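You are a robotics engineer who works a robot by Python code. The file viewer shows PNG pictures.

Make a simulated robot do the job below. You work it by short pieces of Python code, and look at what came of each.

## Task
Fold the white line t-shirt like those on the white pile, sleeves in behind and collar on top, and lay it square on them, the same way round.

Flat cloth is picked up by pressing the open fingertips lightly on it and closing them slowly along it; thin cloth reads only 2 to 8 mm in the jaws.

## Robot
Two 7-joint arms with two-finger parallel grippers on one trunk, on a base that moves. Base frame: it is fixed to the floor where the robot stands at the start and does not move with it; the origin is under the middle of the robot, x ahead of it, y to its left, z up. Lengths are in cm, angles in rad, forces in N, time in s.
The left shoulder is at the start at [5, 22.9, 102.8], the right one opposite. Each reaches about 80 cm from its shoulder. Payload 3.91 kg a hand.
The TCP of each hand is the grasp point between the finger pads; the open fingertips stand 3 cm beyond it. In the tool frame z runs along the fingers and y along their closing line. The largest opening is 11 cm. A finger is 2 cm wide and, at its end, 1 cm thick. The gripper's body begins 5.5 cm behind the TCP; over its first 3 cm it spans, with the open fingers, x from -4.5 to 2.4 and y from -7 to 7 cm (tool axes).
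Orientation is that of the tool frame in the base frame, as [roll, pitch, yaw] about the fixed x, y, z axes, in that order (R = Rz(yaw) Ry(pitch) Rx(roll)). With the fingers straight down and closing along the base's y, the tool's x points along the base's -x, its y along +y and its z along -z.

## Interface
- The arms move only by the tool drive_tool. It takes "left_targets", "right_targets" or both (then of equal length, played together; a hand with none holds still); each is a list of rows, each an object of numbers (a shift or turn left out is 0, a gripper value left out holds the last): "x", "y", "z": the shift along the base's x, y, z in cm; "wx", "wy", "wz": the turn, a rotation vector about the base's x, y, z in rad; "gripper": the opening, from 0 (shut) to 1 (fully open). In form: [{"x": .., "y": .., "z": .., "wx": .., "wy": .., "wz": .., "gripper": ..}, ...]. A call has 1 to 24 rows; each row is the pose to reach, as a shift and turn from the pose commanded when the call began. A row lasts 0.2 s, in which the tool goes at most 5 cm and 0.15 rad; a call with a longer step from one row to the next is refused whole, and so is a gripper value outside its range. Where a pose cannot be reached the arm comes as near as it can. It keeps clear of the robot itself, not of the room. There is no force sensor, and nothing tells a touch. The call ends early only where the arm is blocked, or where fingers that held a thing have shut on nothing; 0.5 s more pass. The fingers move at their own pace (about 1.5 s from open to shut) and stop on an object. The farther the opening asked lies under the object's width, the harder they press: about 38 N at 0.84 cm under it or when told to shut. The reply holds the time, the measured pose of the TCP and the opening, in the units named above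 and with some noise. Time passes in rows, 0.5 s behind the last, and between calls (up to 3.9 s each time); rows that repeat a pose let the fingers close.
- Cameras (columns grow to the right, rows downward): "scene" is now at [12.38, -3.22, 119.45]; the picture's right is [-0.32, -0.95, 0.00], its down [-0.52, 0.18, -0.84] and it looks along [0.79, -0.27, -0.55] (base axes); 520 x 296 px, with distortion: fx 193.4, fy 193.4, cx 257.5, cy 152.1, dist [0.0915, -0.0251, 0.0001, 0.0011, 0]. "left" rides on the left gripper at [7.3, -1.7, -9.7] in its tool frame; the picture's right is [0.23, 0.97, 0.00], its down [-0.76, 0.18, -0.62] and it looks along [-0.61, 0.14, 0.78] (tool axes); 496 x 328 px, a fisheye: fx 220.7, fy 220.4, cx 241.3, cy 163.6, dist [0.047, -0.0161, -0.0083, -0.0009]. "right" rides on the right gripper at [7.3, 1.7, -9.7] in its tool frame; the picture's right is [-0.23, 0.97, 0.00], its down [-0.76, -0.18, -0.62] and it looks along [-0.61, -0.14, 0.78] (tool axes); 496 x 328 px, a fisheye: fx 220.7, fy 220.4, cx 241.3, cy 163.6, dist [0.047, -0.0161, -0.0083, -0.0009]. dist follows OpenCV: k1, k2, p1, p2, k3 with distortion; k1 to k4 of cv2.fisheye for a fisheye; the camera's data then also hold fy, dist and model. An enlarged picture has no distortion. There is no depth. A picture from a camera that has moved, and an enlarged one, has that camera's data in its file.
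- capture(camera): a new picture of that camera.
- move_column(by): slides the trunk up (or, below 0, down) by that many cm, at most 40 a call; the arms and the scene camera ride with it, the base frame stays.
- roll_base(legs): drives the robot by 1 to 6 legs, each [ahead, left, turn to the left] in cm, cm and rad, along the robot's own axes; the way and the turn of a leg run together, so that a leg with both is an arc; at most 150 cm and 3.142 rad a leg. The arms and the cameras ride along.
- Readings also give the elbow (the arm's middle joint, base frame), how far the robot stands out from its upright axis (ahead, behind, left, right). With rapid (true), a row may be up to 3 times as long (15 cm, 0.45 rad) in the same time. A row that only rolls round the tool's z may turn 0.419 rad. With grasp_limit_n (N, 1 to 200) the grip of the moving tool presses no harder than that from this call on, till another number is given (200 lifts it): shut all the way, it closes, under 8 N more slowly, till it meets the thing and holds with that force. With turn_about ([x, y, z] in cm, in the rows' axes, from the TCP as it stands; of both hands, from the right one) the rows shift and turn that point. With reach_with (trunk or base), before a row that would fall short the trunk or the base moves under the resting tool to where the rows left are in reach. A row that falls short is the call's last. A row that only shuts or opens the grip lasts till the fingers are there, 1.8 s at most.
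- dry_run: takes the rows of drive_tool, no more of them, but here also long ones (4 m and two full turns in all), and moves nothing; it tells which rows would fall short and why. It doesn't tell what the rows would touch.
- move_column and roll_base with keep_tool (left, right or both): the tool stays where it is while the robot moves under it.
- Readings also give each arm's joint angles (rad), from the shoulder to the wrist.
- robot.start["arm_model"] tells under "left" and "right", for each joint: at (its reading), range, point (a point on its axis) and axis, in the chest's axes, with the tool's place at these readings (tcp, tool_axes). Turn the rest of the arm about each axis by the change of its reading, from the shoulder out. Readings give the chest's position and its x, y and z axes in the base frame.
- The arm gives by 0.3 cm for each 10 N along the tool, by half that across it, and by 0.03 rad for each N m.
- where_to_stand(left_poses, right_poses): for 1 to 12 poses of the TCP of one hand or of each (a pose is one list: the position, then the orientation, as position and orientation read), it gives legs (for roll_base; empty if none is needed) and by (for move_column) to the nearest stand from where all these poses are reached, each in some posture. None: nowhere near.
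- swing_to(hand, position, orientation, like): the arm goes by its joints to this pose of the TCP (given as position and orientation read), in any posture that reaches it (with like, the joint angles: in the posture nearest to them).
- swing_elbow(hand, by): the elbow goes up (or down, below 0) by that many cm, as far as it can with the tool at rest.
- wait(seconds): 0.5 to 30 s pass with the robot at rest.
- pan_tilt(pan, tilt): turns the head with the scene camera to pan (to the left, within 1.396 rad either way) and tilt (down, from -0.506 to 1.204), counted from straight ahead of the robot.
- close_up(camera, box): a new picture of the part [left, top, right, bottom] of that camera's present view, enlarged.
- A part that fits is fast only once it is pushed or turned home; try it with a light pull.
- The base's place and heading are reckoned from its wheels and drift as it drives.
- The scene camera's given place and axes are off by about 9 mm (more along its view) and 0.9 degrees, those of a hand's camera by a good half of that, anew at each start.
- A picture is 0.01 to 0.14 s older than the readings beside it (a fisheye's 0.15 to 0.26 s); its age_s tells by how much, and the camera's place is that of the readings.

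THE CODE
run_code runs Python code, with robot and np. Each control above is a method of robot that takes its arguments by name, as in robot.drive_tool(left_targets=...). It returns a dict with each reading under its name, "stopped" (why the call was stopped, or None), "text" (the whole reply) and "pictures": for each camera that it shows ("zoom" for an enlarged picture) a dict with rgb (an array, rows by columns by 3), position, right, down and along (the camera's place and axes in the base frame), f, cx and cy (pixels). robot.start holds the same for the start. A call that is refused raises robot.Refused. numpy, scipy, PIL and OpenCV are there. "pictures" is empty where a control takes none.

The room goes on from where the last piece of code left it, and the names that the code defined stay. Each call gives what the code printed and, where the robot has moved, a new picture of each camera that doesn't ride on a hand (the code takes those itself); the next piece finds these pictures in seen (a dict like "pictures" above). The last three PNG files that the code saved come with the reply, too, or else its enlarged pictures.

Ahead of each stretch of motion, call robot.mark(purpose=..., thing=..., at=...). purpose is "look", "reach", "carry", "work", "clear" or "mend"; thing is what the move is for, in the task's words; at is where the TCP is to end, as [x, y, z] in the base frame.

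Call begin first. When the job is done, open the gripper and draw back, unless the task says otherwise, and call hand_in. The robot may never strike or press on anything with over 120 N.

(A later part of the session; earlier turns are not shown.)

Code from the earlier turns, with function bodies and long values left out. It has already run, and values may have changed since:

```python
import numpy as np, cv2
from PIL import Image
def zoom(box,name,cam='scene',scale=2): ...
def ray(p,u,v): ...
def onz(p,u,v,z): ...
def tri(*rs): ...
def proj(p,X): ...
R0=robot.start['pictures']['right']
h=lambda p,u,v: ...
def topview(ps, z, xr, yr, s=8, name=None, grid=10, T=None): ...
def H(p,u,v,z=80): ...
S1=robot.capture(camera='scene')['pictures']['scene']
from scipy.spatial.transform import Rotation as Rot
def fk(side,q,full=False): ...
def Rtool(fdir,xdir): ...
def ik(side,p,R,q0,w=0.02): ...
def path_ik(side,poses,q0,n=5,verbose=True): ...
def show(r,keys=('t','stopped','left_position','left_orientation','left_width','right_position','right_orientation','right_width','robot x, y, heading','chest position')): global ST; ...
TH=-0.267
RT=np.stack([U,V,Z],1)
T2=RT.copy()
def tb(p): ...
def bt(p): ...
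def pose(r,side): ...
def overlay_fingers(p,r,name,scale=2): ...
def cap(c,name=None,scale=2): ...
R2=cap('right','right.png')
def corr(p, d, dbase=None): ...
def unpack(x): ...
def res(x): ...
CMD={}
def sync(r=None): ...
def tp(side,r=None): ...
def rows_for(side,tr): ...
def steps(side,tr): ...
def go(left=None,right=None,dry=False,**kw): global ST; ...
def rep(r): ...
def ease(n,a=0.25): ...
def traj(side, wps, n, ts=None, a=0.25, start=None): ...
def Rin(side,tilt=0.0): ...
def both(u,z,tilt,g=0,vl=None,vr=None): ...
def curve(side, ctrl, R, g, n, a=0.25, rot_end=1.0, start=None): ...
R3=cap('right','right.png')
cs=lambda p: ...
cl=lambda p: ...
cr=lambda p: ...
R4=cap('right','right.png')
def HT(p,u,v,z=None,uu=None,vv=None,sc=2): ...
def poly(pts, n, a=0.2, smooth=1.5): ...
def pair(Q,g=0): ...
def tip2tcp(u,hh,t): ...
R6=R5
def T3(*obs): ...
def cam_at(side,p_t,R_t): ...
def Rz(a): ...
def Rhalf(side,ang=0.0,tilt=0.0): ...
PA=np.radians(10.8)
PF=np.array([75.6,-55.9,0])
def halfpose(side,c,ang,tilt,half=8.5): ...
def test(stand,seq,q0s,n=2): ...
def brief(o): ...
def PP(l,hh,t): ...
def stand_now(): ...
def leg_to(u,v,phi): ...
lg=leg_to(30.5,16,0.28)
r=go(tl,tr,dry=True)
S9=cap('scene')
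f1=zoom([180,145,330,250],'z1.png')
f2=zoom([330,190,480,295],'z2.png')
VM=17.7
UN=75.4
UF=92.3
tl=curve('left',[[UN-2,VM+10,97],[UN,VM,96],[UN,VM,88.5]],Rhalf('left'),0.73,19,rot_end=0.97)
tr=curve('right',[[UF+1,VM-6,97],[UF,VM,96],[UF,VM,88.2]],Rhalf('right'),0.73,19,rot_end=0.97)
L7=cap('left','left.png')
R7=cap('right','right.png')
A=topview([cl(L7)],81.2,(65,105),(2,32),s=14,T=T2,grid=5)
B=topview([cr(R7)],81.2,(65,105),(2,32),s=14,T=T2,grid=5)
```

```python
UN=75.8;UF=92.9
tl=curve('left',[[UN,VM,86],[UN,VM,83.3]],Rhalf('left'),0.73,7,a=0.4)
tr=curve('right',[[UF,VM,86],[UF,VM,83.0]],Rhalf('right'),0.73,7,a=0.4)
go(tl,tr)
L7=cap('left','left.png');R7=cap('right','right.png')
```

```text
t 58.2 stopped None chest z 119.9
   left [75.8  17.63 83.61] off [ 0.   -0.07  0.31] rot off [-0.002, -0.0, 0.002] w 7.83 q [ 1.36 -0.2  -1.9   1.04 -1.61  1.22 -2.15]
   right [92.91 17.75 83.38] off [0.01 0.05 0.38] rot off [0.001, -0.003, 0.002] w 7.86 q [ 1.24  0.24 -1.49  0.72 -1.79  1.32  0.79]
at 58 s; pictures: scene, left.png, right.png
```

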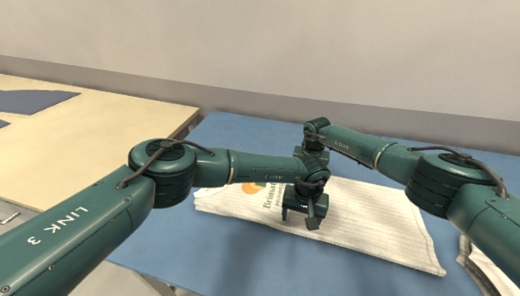

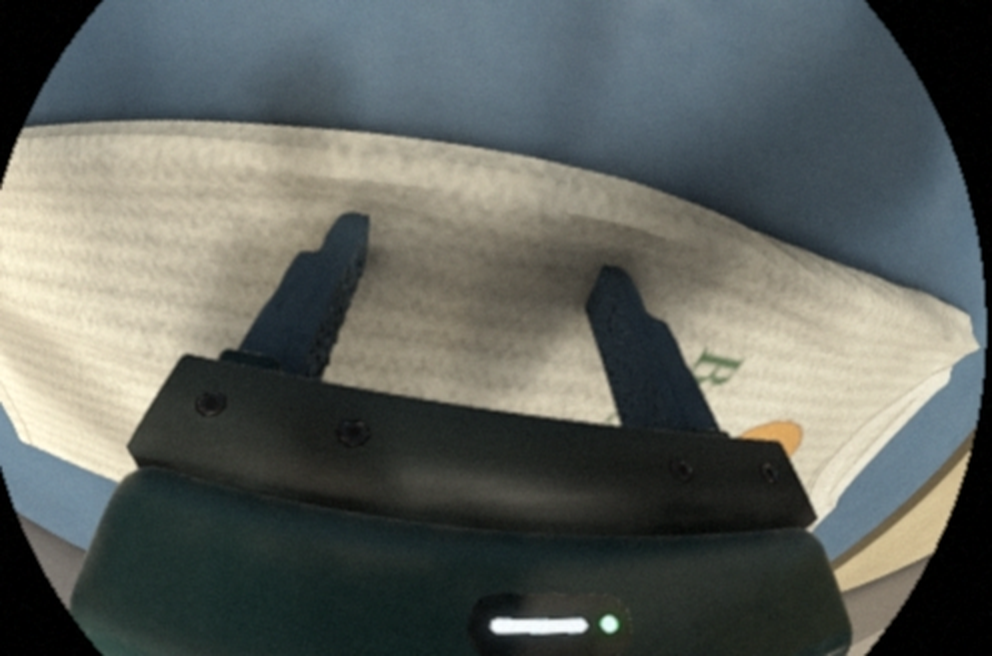

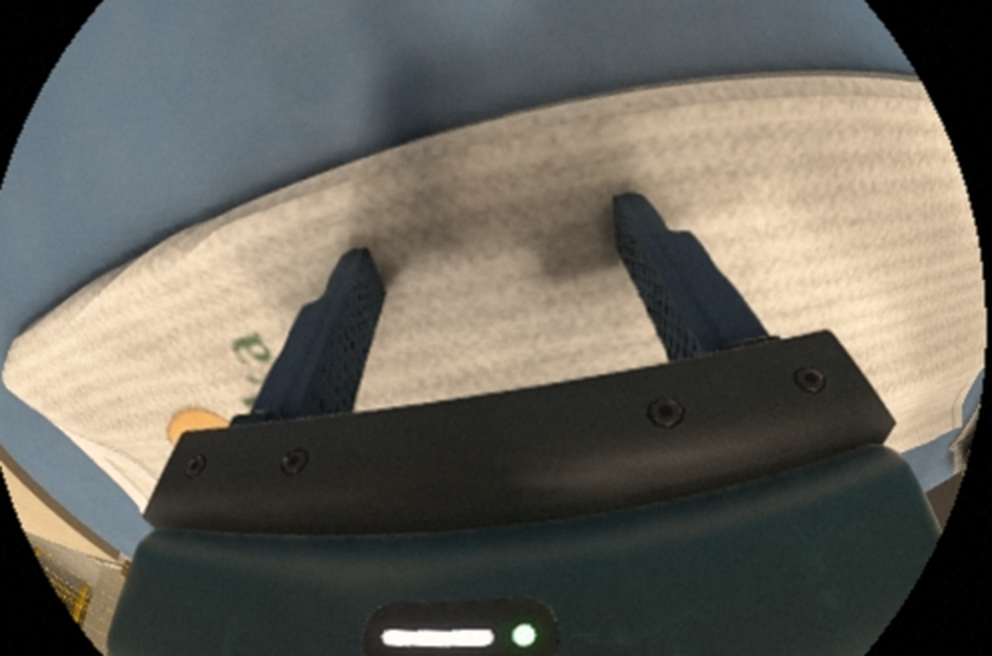

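```python
gs=list(np.linspace(0.67,0,13))+[0]
tl=[(np.array([UN,VM,83.3]),Rhalf('left'),g) for g in gs]
tr=[(np.array([UF,VM,83.0]),Rhalf('right'),g) for g in gs]
robot.mark(purpose='work',thing='white line t-shirt: pinch the middle fold line',at=tb([UN,VM,83.3]).tolist())
go(tl,tr)
L7=cap('left','left.png');R7=cap('right','right.png');g1=zoom([180,150,460,290],'z1.png')
```

```text
t 63.8 stopped None chest z 119.88
   left [75.87 17.77 83.68] off [0.07 0.07 0.38] rot off [-0.002, -0.005, 0.003] w 0.75 q [ 1.36 -0.2  -1.9   1.05 -1.62  1.22 -2.15]
   right [92.99 17.77 83.46] off [0.09 0.07 0.46] rot off [0.002, 0.0, 0.005] w 0.75 q [ 1.24  0.24 -1.49  0.72 -1.78  1.33  0.78]
z1.png 1.95 times; it has an f, cx and cy of its own (295, 520, 3) 377.9 149.5 20.6
at 64 s; pictures: scene, left.png, right.png, z1.png
```

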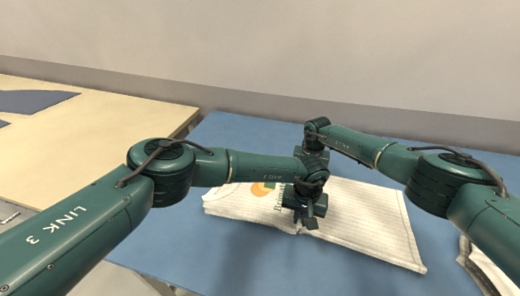

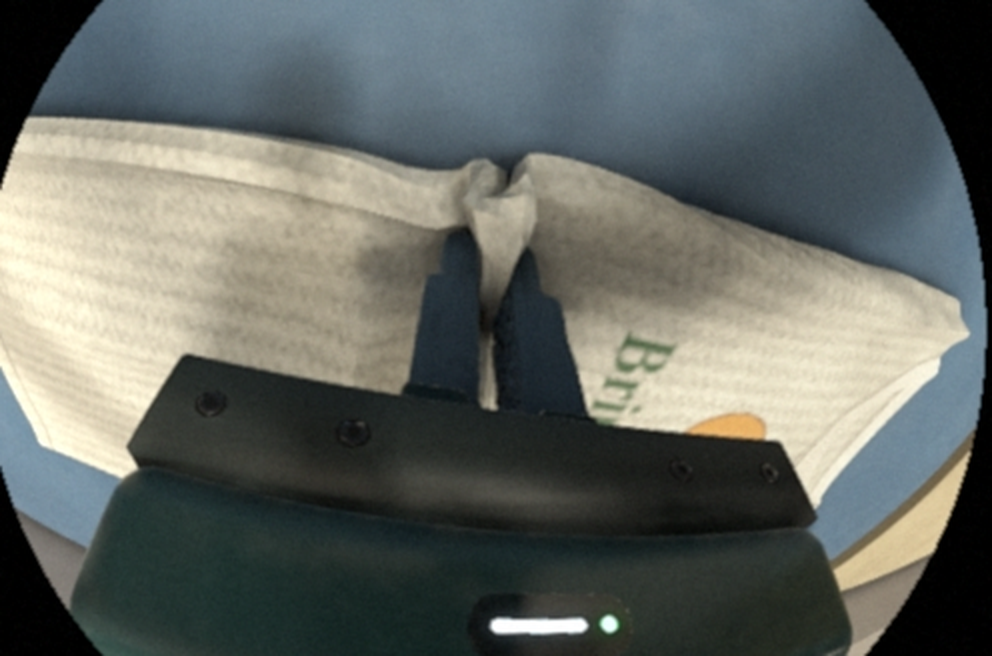

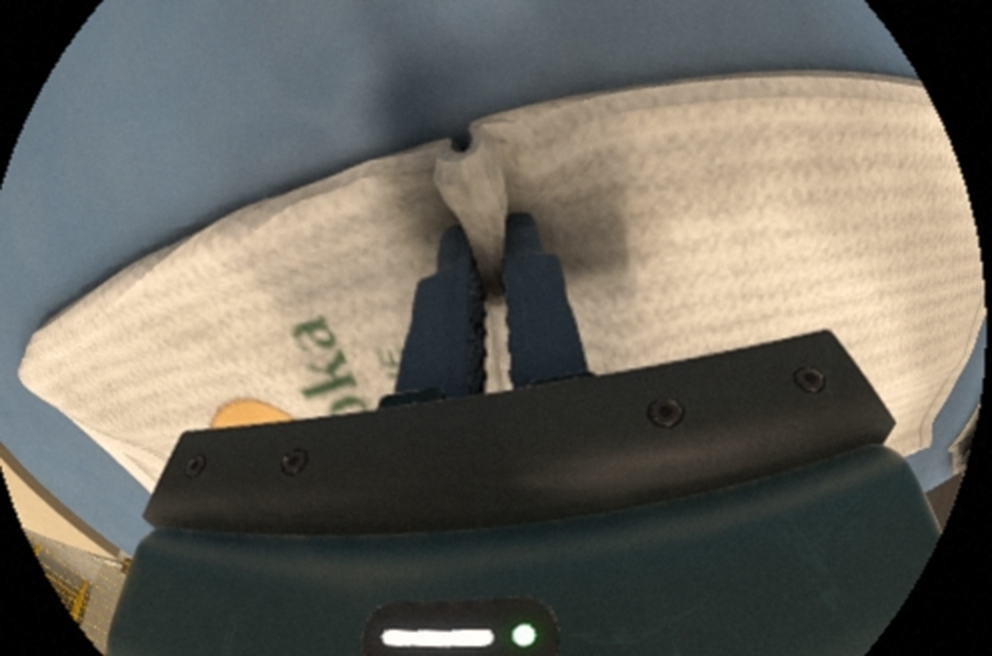

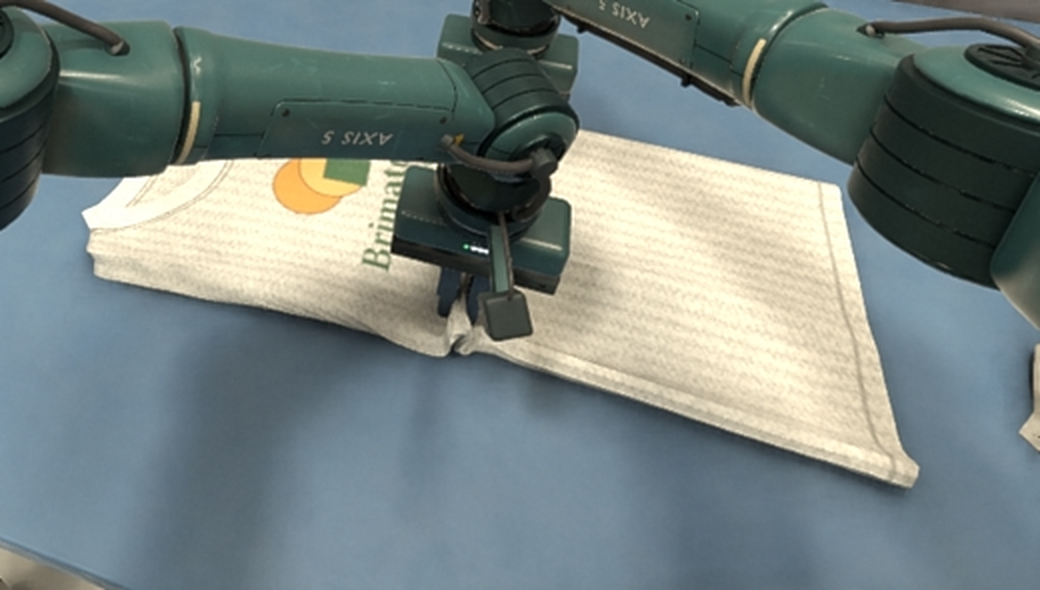

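```python
robot.mark(purpose='carry',thing='white line t-shirt: lift by its middle so that it folds in half',at=tb([64,30,124.5]).tolist())
r=robot.move_column(by=8.2);show(r);print(r['trunk travel left (down, up)'])
ch0=119.88;dz=r['chest position'][2]-ch0
for s_ in('left','right'): CMD[s_][0]=CMD[s_][0]+[0,0,dz]
rep(r)
HALF=8.6
def pair2(Q,g=0):
    # rows of Q: u, v, z, angle, tilt of the point between the hands
    L=[];R_=[]
    for q in Q:
        p,R=halfpose('left',q[:3],q[3],q[4],HALF);L.append((p,R,g))
        p,R=halfpose('right',q[:3],q[3],q[4],HALF);R_.append((p-[0,0,0.25],R,g))
    return L,R_
c0=(CMD['left'][0]+CMD['right'][0])/2;c0[2]=CMD['left'][0][2]
Q=poly([[*c0,0,0],[82.5,19,106,0.02,0],[77,25,118,0.1,0.08],[72,30,125,PA,0.15]],22,a=0.2,smooth=4)
tl,tr=pair2(Q)
r=go(tl,tr,dry=True)
L7=cap('left','left.png');R7=cap('right','right.png')
```

```text
t: 65.4; left_position: [77.86, -2.9, 91.44]; left_orientation: [-3.138, 0.0, 2.878]; left_width: 0.72; right_position: [94.33, -7.44, 91.13]; right_orientation: [-3.14, 0.002, -0.263]; right_width: 0.75; robot x, y, heading: [33.52, 7.27, 0.028]; chest position: [33.58, 7.43, 128.02]
[-50.1, 0.2]
t 65.4 stopped None chest z 128.02
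   left [75.87 17.75 91.44] off [ 0.07  0.05 -0.  ] rot off [-0.004, -0.0, 0.003] w 0.72 q [ 1.36 -0.2  -1.91  1.04 -1.6   1.21 -2.15]
   right [92.95 17.71 91.13] off [ 0.05  0.01 -0.01] rot off [0.002, 0.002, 0.004] w 0.75 q [ 1.23  0.24 -1.5   0.72 -1.78  1.32  0.78]
[('left', array([2.22, 0.02])), ('right', array([2.31, 0.02]))]
every row is in reach
at 65 s; pictures: scene, left.png, right.png
```

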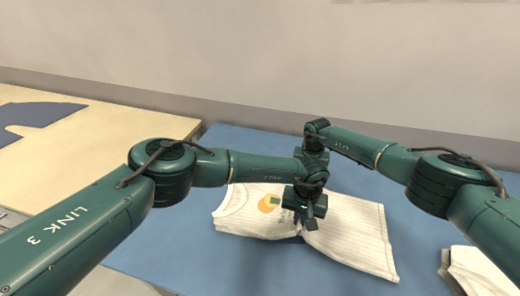

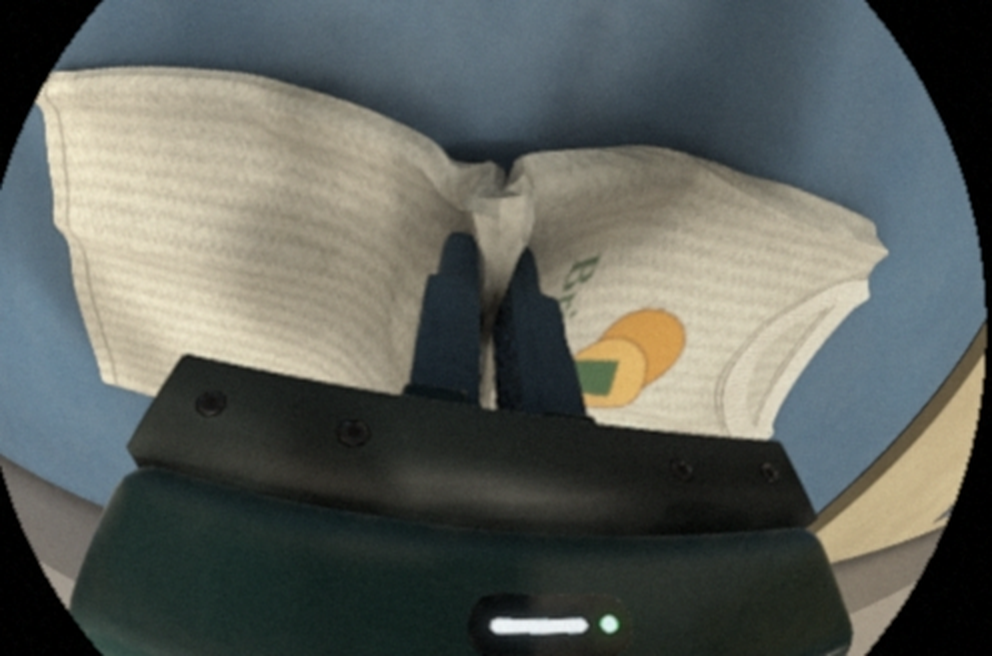

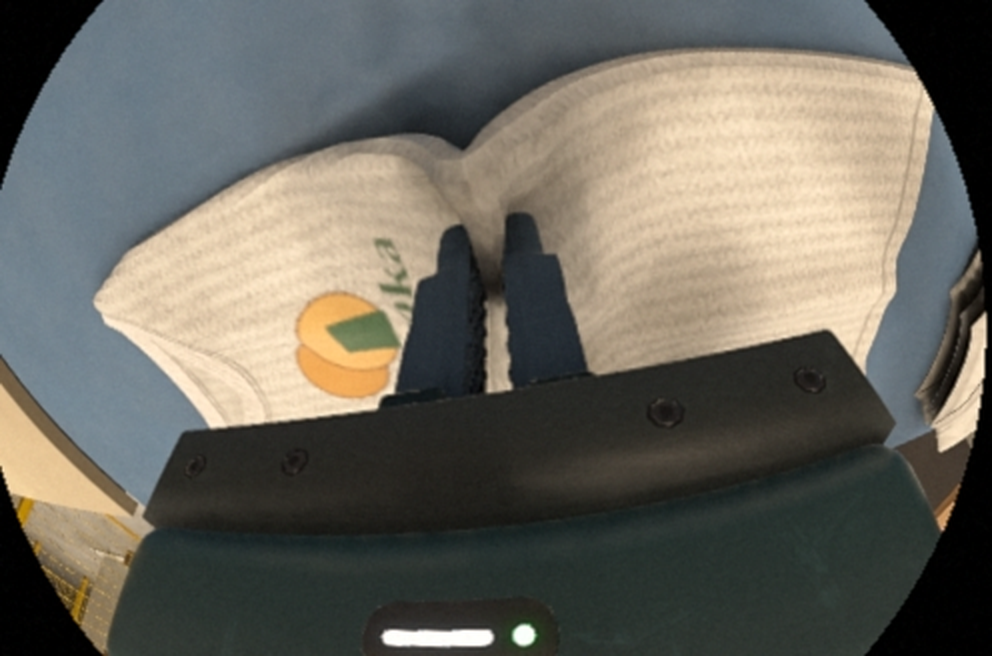

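```python
Q=poly([[*c0,0,0],[83.5,18,111,0.0,0],[80,21.5,120,0.06,0.05],[72,30,125,PA,0.15]],24,a=0.2,smooth=3)
tl,tr=pair2(Q)
r=go(tl,tr,dry=True)
if 'every row' in r['text']:
    go(tl,tr)
    L7=cap('left','left.png');R7=cap('right','right.png');S10=cap('scene','s.png')
```

```text
[('left', array([2.22, 0.03])), ('right', array([2.35, 0.03]))]
every row is in reach
t 70.5 stopped None chest z 128.1
   left [ 63.6   28.37 124.97] off [ 0.04 -0.01 -0.03] rot off [0.001, 0.005, -0.003] w 0.72 q [ 2.06  0.27 -1.58  1.79 -1.1   1.74 -1.73]
   right [ 80.44  31.65 124.84] off [-0.01  0.04  0.09] rot off [0.001, 0.0, -0.001] w 0.72 q [ 1.72  0.14 -1.27  1.13 -1.51  1.79  1.14]
at 72 s; pictures: scene, left.png, right.png, s.png
```

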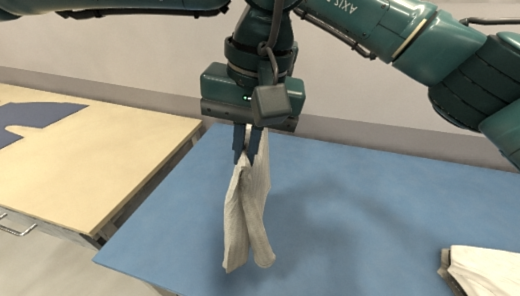

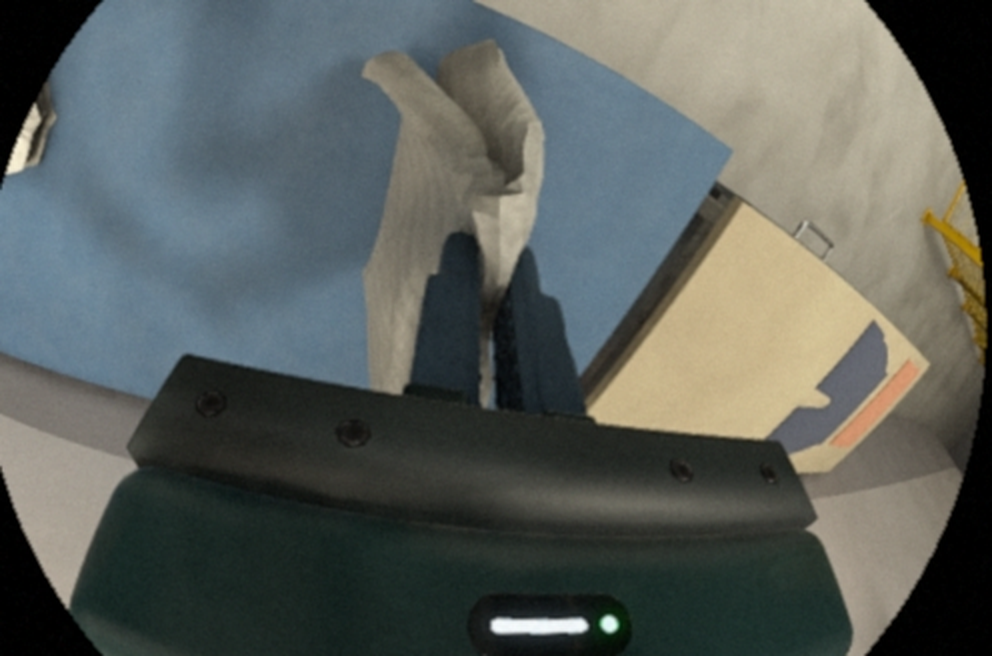

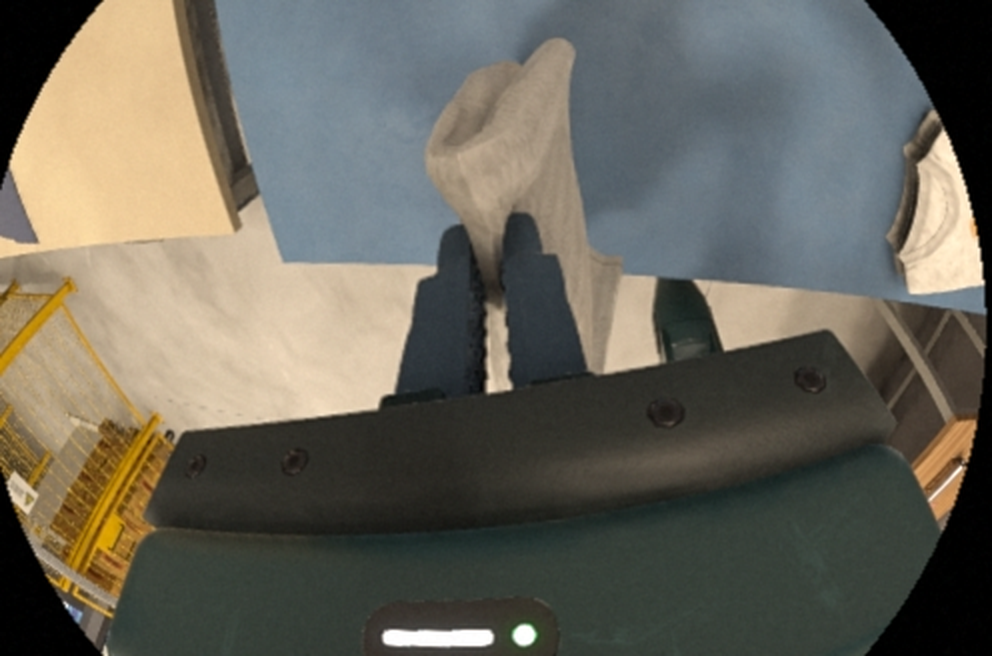

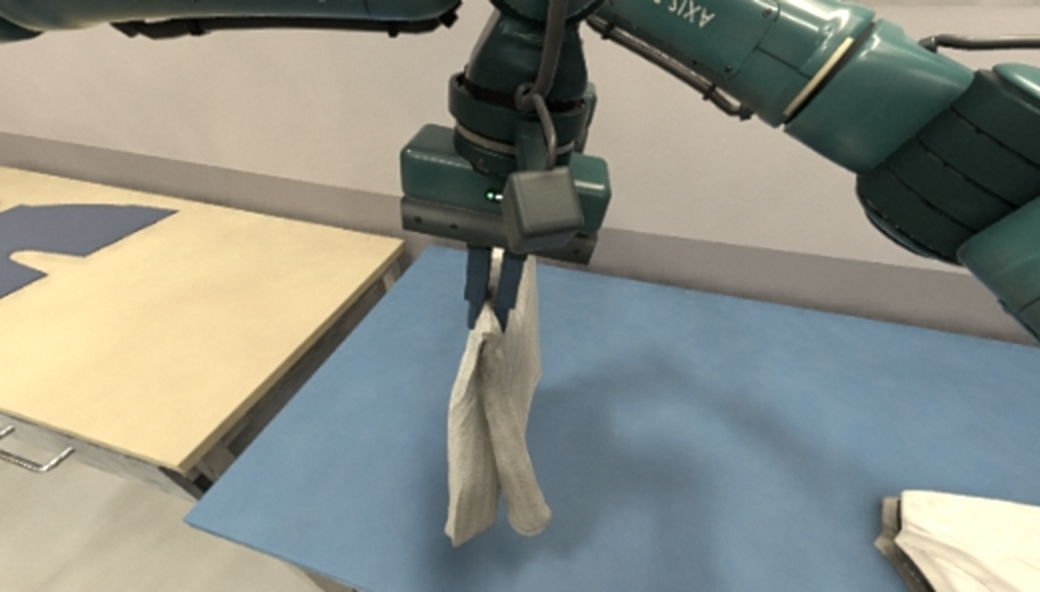

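```python
h1=zoom([190,140,310,290],'z1.png');h2=zoom([160,10,300,130],'z2.png',cam='left');h3=zoom([190,10,330,150],'z3.png',cam='right')
```

```text
z1.png 2.04 times; it has an f, cx and cy of its own (295, 520, 3) 393.9 274.9 24.5
z2.png 2.90 times; it has an f, cx and cy of its own (496, 496, 3) 639.2 291.0 572.3
z3.png 2.78 times; it has an f, cx and cy of its own (496, 496, 3) 612.8 179.1 533.6
at 77 s; pictures: z1.png, z2.png, z3.png
```

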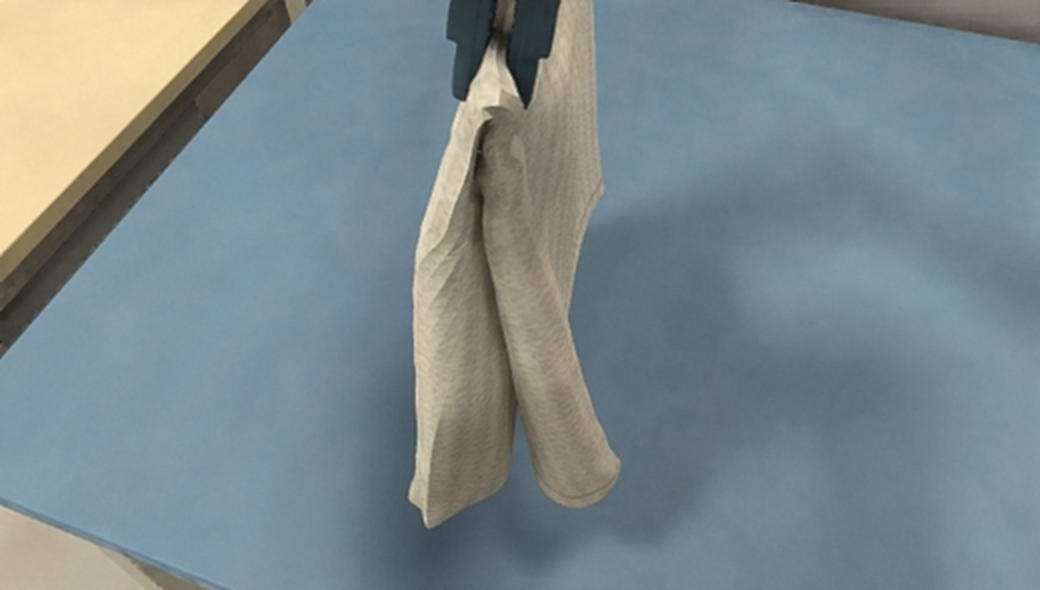

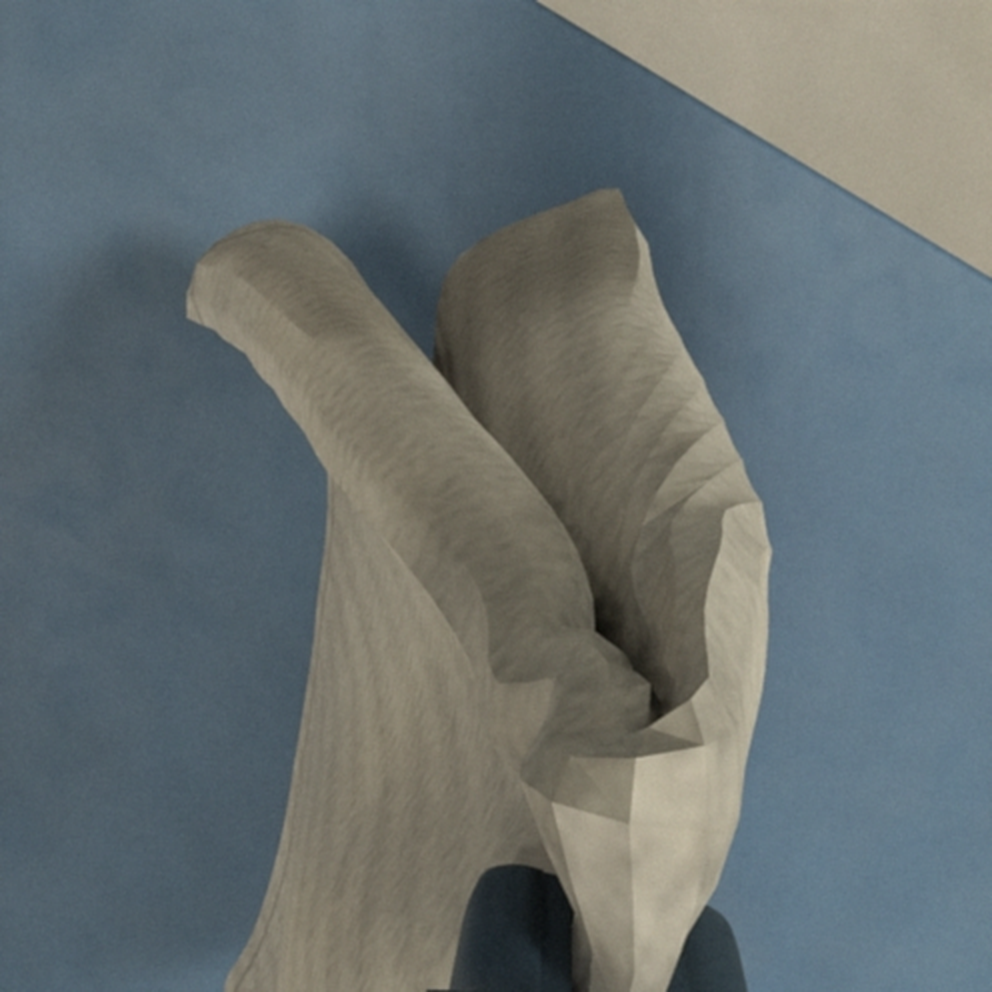

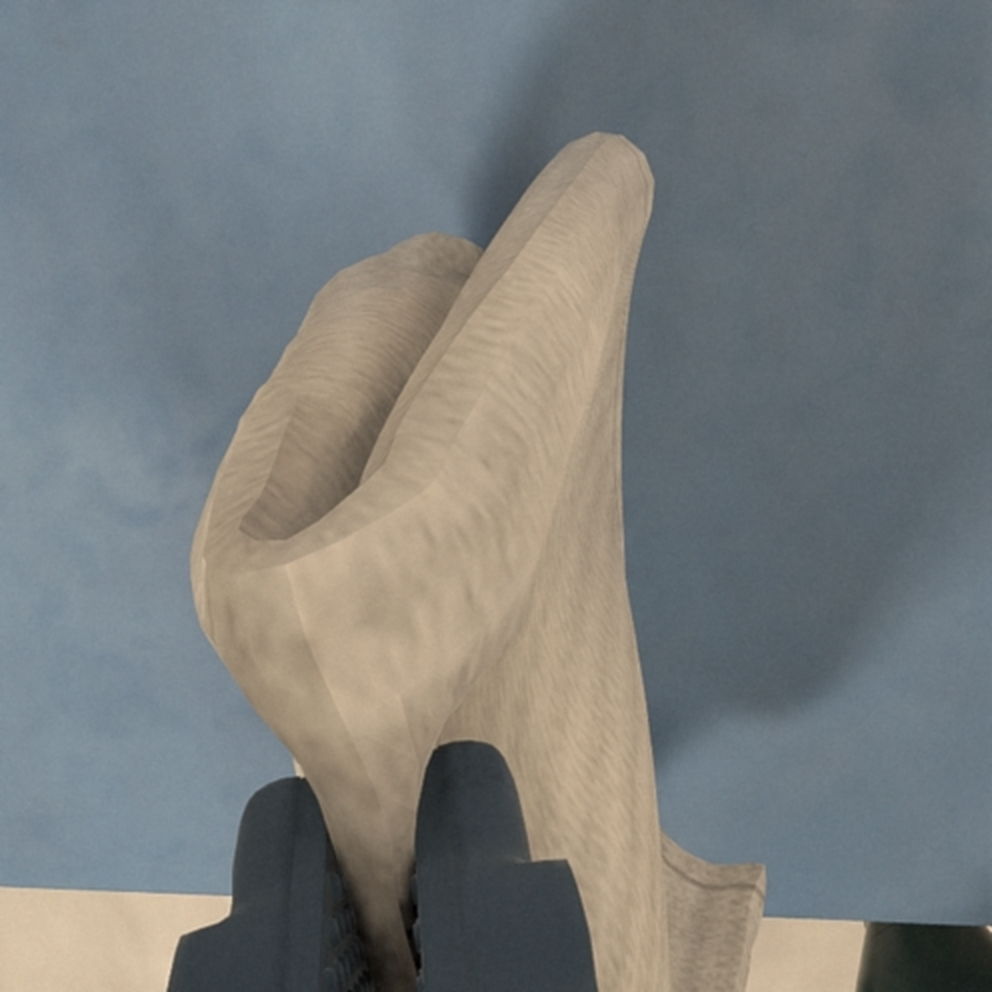

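```python
cc=np.array([72,30,125.])
def rel(X): return (Rz(-PA)@(X-cc)).round(1)
for n,obs in dict(shoulderN=[(cs(h1),429,527),(cl(h2),620,190)],hemN=[(cs(h1),620,463),(cl(h2),187,318),(cr(h3),766,866)],hemNloop=[(cs(h1),578,507),(cl(h2),280,222)],hemF=[(cs(h1),604,188),(cr(h3),654,185)],shloop=[(cs(h1),503,487),(cl(h2),452,265)]).items():
    X,e=T3(*obs);print(n,rel(X),e)
o,d=h(cr(h3),600,132);o=bt(o);d=bt(d);print('far hem loop',rel(o+d*(92-o[2])/d[2]))
o,d=h(cr(h3),435,235);o=bt(o);d=bt(d);print('far shoulder loop',rel(o+d*(92.5-o[2])/d[2]))
o,d=h(cr(h3),765,866);o=bt(o);d=bt(d);print(rel(o+d*(92.5-o[2])/d[2]))
print(stand_now())
```

```text
shoulderN [-15.5   4.7 -30.9] [0.08, 0.08]
hemN [-10.4  -5.8 -32.1] [0.13, 0.16, 0.08]
hemNloop [-12.8  -3.5 -33.3] [0.06, 0.06]
hemF [ 11.1  -3.6 -33.3] [0.01, 0.01]
shloop [-13.    0.8 -31.1] [0.03, 0.03]
far hem loop [ 12.7  -2.3 -33. ]
far shoulder loop [ 11.4   2.4 -32.5]
[-10.7  -5.9 -32.5]
[30.41 15.86  0.3 ]
at 77 s; pictures: none, as the robot has not moved
```

```python
k1=zoom([410,120,496,290],'z1.png',cam='right')
R8=cap('right')
A=topview([cr(R0),cr(R2),cr(R8)],0,(-40,100),(-160,60),s=4,T=T2,grid=20,name='top.png')
A=topview([cs(S1),cr(R0)],0,(-40,100),(-160,60),s=4,T=T2,grid=20,name='top2.png')
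```

```text
z1.png 0.52 times; it has an f, cx and cy of its own (496, 496, 3) 115.7 247.8 247.8
at 80 s; pictures: z1.png, top.png, top2.png
```

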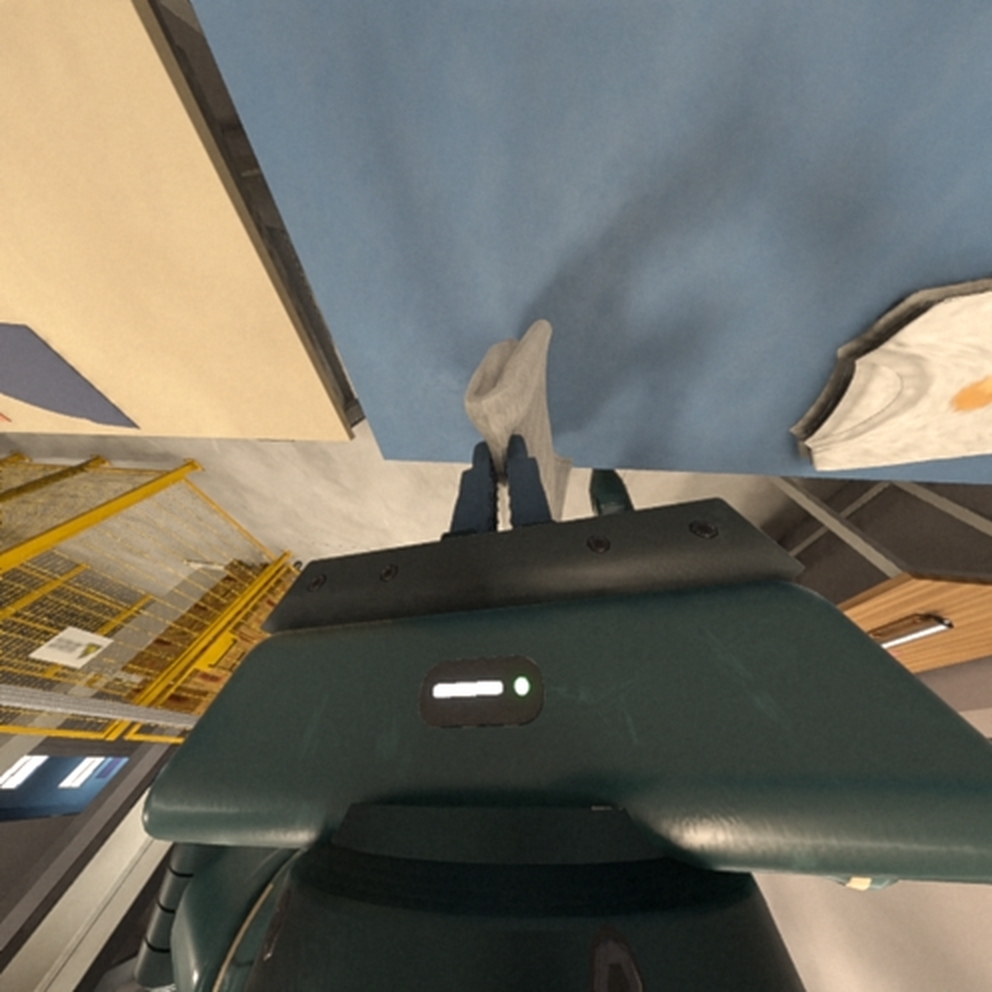

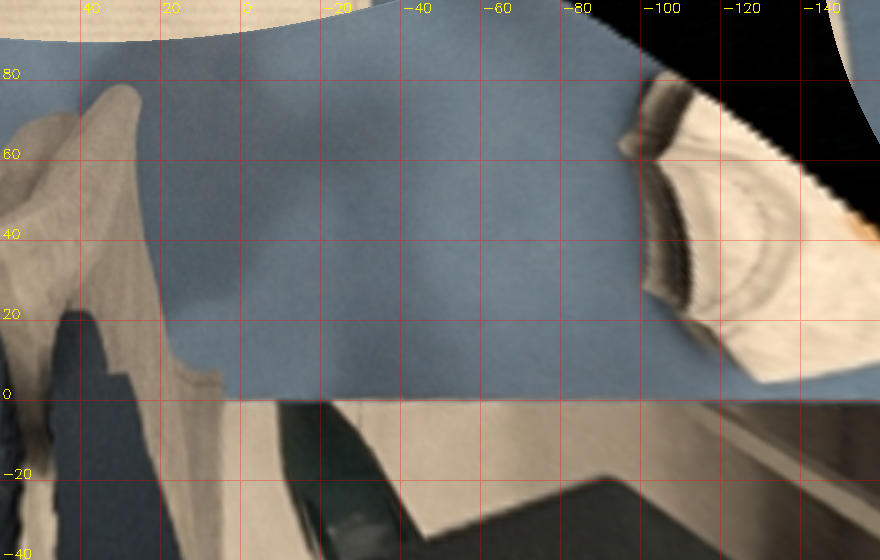

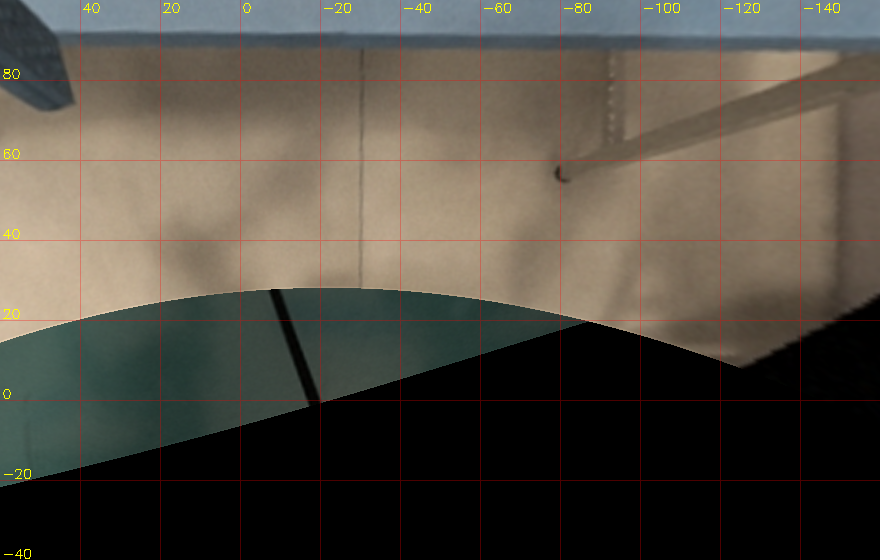

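```python
for nm,p,pts in[('R3',cr(R3),[(88,398),(117,403),(8,412)]),('R4',cr(R4),[(82,407)]),('R6',cr(R6),[(35,478),(68,480)]),('R2',cr(R2),[(85,72),(183,5)])]:
    for u_,v_ in pts: print(nm,(u_,v_),HT(p,u_,v_,z=0))
for z in(70,75,80,90): print('top corner',z,HT(cr(k1),903,573,z=z),HT(cr(k1),845,605,z=z),HT(cr(k1),990,585,z=z))
print('leg line',[HT(cr(k1),775,478,z=z) for z in(0,10,20,30)])
```

```text
R3 (88, 398) [-129.17  -82.7     0.  ]
R3 (117, 403) [-108.4   -88.41    0.  ]
R3 (8, 412) [-257.08  -82.2     0.  ]
R4 (82, 407) [-129.85  -83.5     0.  ]
R6 (35, 478) [-130.86  -83.05    0.  ]
R6 (68, 480) [-108.97  -89.76    0.  ]
R2 (85, 72) [  12.38 -142.17    0.  ]
R2 (183, 5) [ 14.71 -90.49   0.  ]
top corner 70 [   7.08 -101.34   70.  ] [ -17.39 -103.36   70.  ] [   4.64 -127.61   70.  ]
top corner 75 [ 13.37 -91.06  75.  ] [ -9.19 -92.93  75.  ] [  11.12 -115.28   75.  ]
top corner 80 [ 19.66 -80.78  80.  ] [ -0.99 -82.49  80.  ] [  17.6  -102.95   80.  ]
top corner 90 [ 32.23 -60.23  90.  ] [ 15.41 -61.62  90.  ] [ 30.55 -78.3   90.  ]
leg line [array([  -2.11, -113.69,    0.  ]), array([   4.59, -102.94,   10.  ]), array([ 11.28, -92.2 ,  20.  ]), array([ 17.97, -81.46,  30.  ])]
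at 80 s; pictures: none, as the robot has not moved
```

```python
k2=zoom([290,115,390,200],'z1.png',cam='right')
print(ST['stands out'])
r=robot.where_to_stand(left_poses=[list(tb(halfpose('left',PF+[0,0,89],PA,0.5)[0]))+list(Rot.from_matrix(RT@Rhalf('left',PA,0.5)).as_euler('xyz'))],right_poses=[list(tb(halfpose('right',PF+[0,0,89],PA,0.5)[0]))+list(Rot.from_matrix(RT@Rhalf('right',PA,0.5)).as_euler('xyz'))])
print(r['text'])
qnow={s_:ST[s_+'_joint angles'] for s_ in('left','right')}
for te in(0.35,0.55):
  p2=[PP(22,29.5,0.35),PP(15,25,0.35),PP(8,19,te),PP(2,10,te),PP(-0.5,4,te),PP(-3,6,te*0.7)]
  for u,v,phi in[(30,-52,0.1),(30,-55,0.1),(30,-52,0.0),(30,-55,0.2),(30,-58,0.2),(32,-55,0.15),(32,-52,0.1)]:
    print(te,u,v,phi,brief(test((u,v,phi,128),p2,qnow,n=3)))
```

```text
z1.png 3.93 times; it has an f, cx and cy of its own (496, 496, 3) 868.2 -194.4 276.8
[62.0, 30.0, 34.0, 32.0]
legs: [[-15.0, -67.5, 0.0], [0.0, 0.0, -0.262]]
by: -10.0
0.35 30 -52 0.1 {'left': (0.0, 0.03, 121), 'right': (0.0, 0.26, 114)}
0.35 30 -55 0.1 {'left': (0.0, 0.13, 121), 'right': (0.0, 0.14, 114)}
0.35 30 -52 0.0 {'left': (0.0, 0.15, 121), 'right': (0.0, 0.08, 114)}
0.35 30 -55 0.2 {'left': (0.0, 0.01, 121), 'right': (0.0, 0.32, 114)}
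0.35 30 -58 0.2 {'left': (0.0, 0.11, 121), 'right': (0.0, 0.19, 114)}
0.35 32 -55 0.15 {'left': (0.0, 0.08, 121), 'right': (0.0, 0.27, 114)}
0.35 32 -52 0.1 {'left': (0.0, 0.04, 121), 'right': (0.0, 0.3, 114)}
0.55 30 -52 0.1 {'left': (0.86, 0.0, 112), 'right': (0.0, 0.26, 113)}
0.55 30 -55 0.1 {'left': (0.0, 0.0, 119), 'right': (0.0, 0.14, 112)}
0.55 30 -52 0.0 {'left': (0.0, 0.0, 120), 'right': (0.0, 0.08, 113)}
0.55 30 -55 0.2 {'left': (1.06, 0.0, 112), 'right': (0.0, 0.32, 113)}
0.55 30 -58 0.2 {'left': (0.0, 0.0, 118), 'right': (0.0, 0.19, 112)}
0.55 32 -55 0.15 {'left': (0.0, 0.0, 117), 'right': (0.0, 0.27, 112)}
0.55 32 -52 0.1 {'left': (0.06, 0.0, 112), 'right': (0.0, 0.3, 112)}
at 80 s; pictures: scene, z1.png
```

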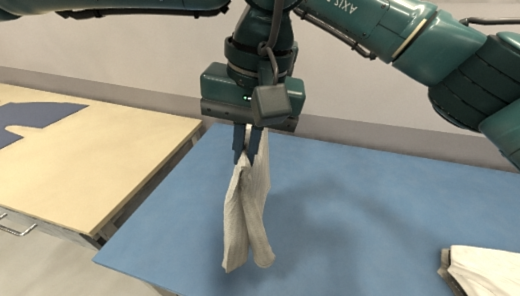

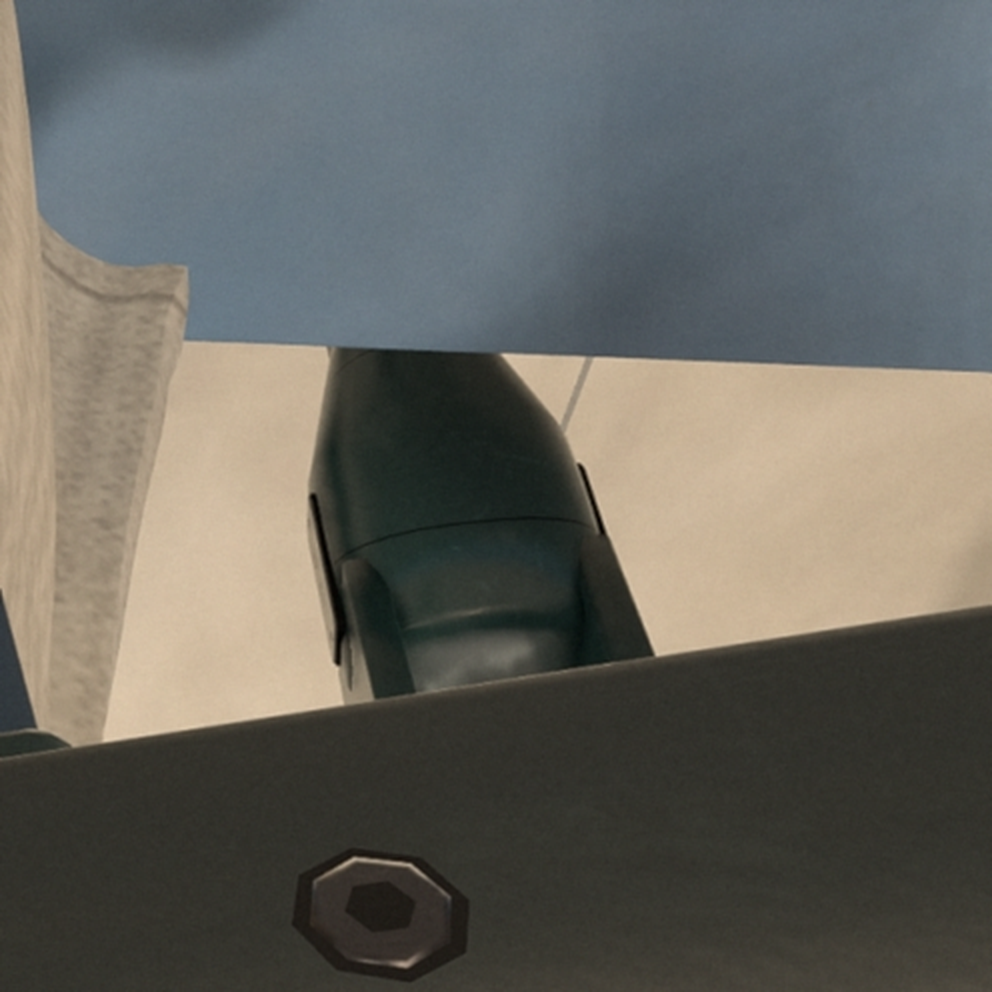

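```python
robot.mark(purpose='carry',thing='white line t-shirt, to the white pile',at=tb([60,-19.7,125]).tolist())
lg=leg_to(26.8,-32.2,stand_now()[2]);print(lg)
r=robot.roll_base(legs=[lg]);show(r);print(stand_now());sync();rep(r)
S11=cap('scene','s.png');L9=cap('left','left.png');R9=cap('right','right.png')
```

```text
[-17.429920180761215, -44.92956994593429, 0.0]
t: 85.0; left_position: [52.77, -33.44, 124.97]; left_orientation: [2.99, -0.005, 3.072]; left_width: 0.72; right_position: [69.86, -34.58, 124.8]; right_orientation: [-2.993, 0.002, -0.068]; right_width: 0.72; robot x, y, heading: [17.1, -37.53, 0.042]; chest position: [17.5, -37.05, 128.1]
[ 26.4  -31.69   0.31]
t 85.0 stopped None chest z 128.1
   left [ 59.72 -18.33 124.97] off [0. 0. 0.] rot off [0.0, 0.0, 0.0] w 0.72 q [ 2.06  0.27 -1.58  1.79 -1.1   1.74 -1.73]
   right [ 76.51 -14.92 124.8 ] off [0. 0. 0.] rot off [0.0, 0.0, 0.0] w 0.72 q [ 1.72  0.14 -1.27  1.13 -1.51  1.79  1.14]
at 86 s; pictures: scene, s.png, left.png, right.png
```

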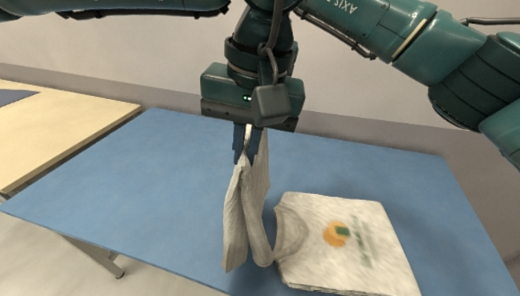

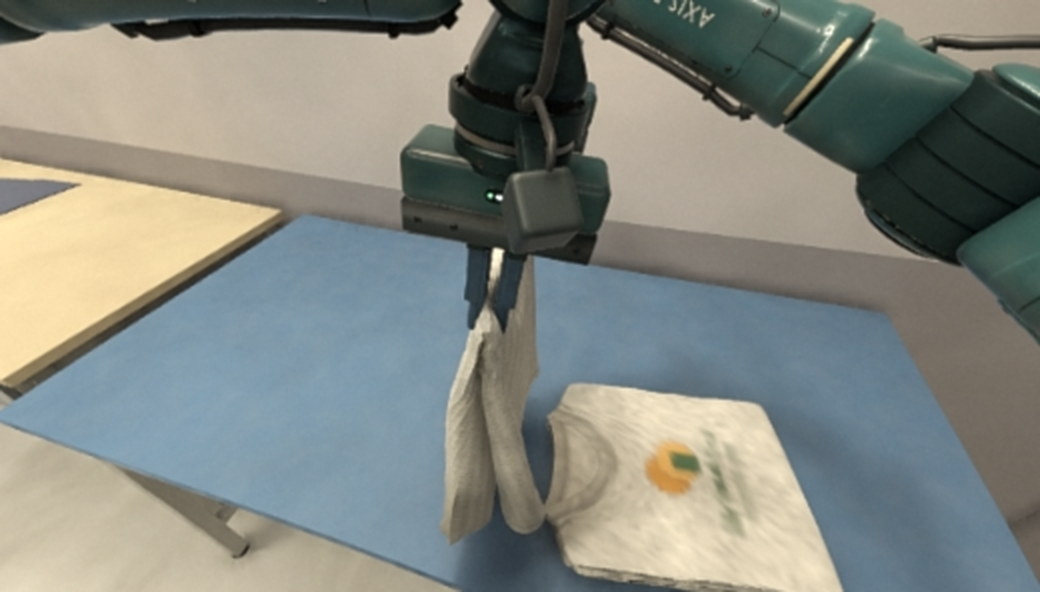

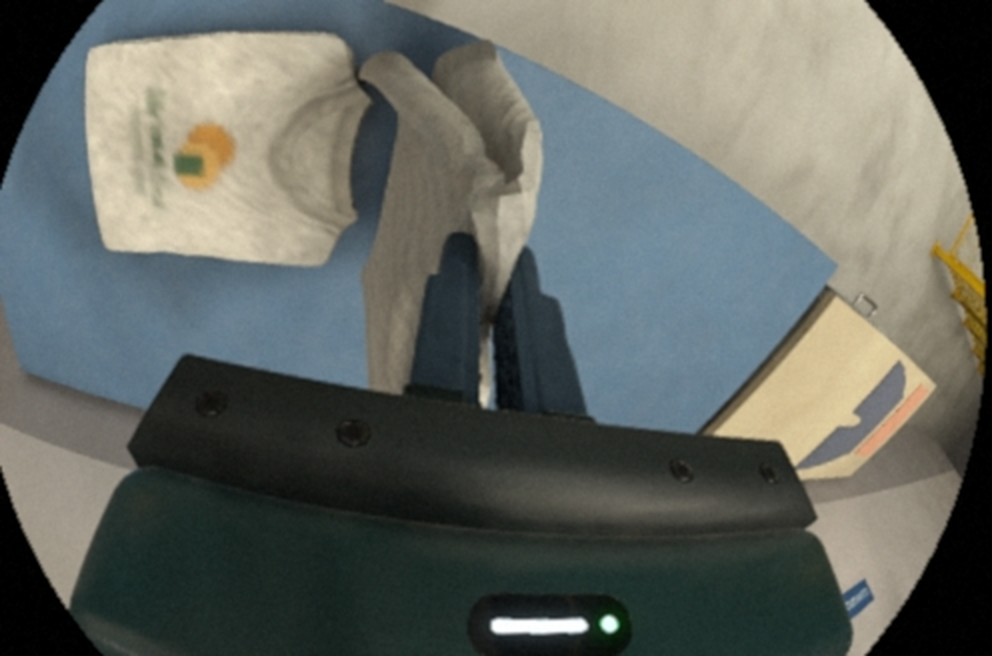

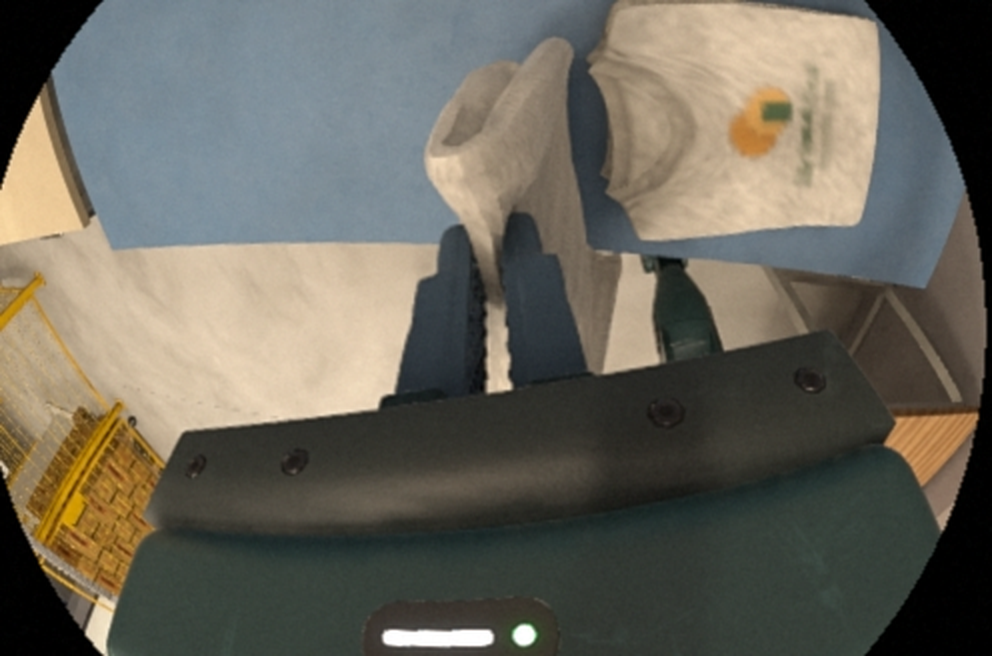

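```python
S11=cap('scene');L9=cap('left');R9=cap('right')
m1=zoom([262,180,432,296],'z1.png');m2=zoom([35,5,200,145],'z2.png',cam='left');m3=zoom([285,0,450,130],'z3.png',cam='right')
def PT(F,ang):
    Tm=np.eye(3);Tm[:2,:2]=(RT@Rz(ang))[:2,:2];Tm[:2,2]=tb([F[0],F[1],0])[:2];return Tm
ims=[topview(ps,85.0,(-20,20),(-8,42),s=9,T=PT(PF,PA),grid=5) for ps in([cs(S11),cs(m1)],[cl(L9),cl(m2)],[cr(R9),cr(m3)])]
Image.fromarray(np.hstack(ims)).save('top.png')
for n in('z1.png','z2.png'): Image.open(n).save(n)
print(CMD['left'][0],CMD['right'][0])
```

```text
z1.png 2.64 times; it has an f, cx and cy of its own (295, 520, 3) 510.4 36.5 -69.8
z2.png 1.09 times; it has an f, cx and cy of its own (496, 496, 3) 240.9 516.4 516.4
z3.png 1.13 times; it has an f, cx and cy of its own (496, 496, 3) 249.3 -38.8 534.5
[ 59.72 -18.33 124.97] [ 76.51 -14.92 124.8 ]
at 88 s; pictures: top.png, z1.png, z2.png
```

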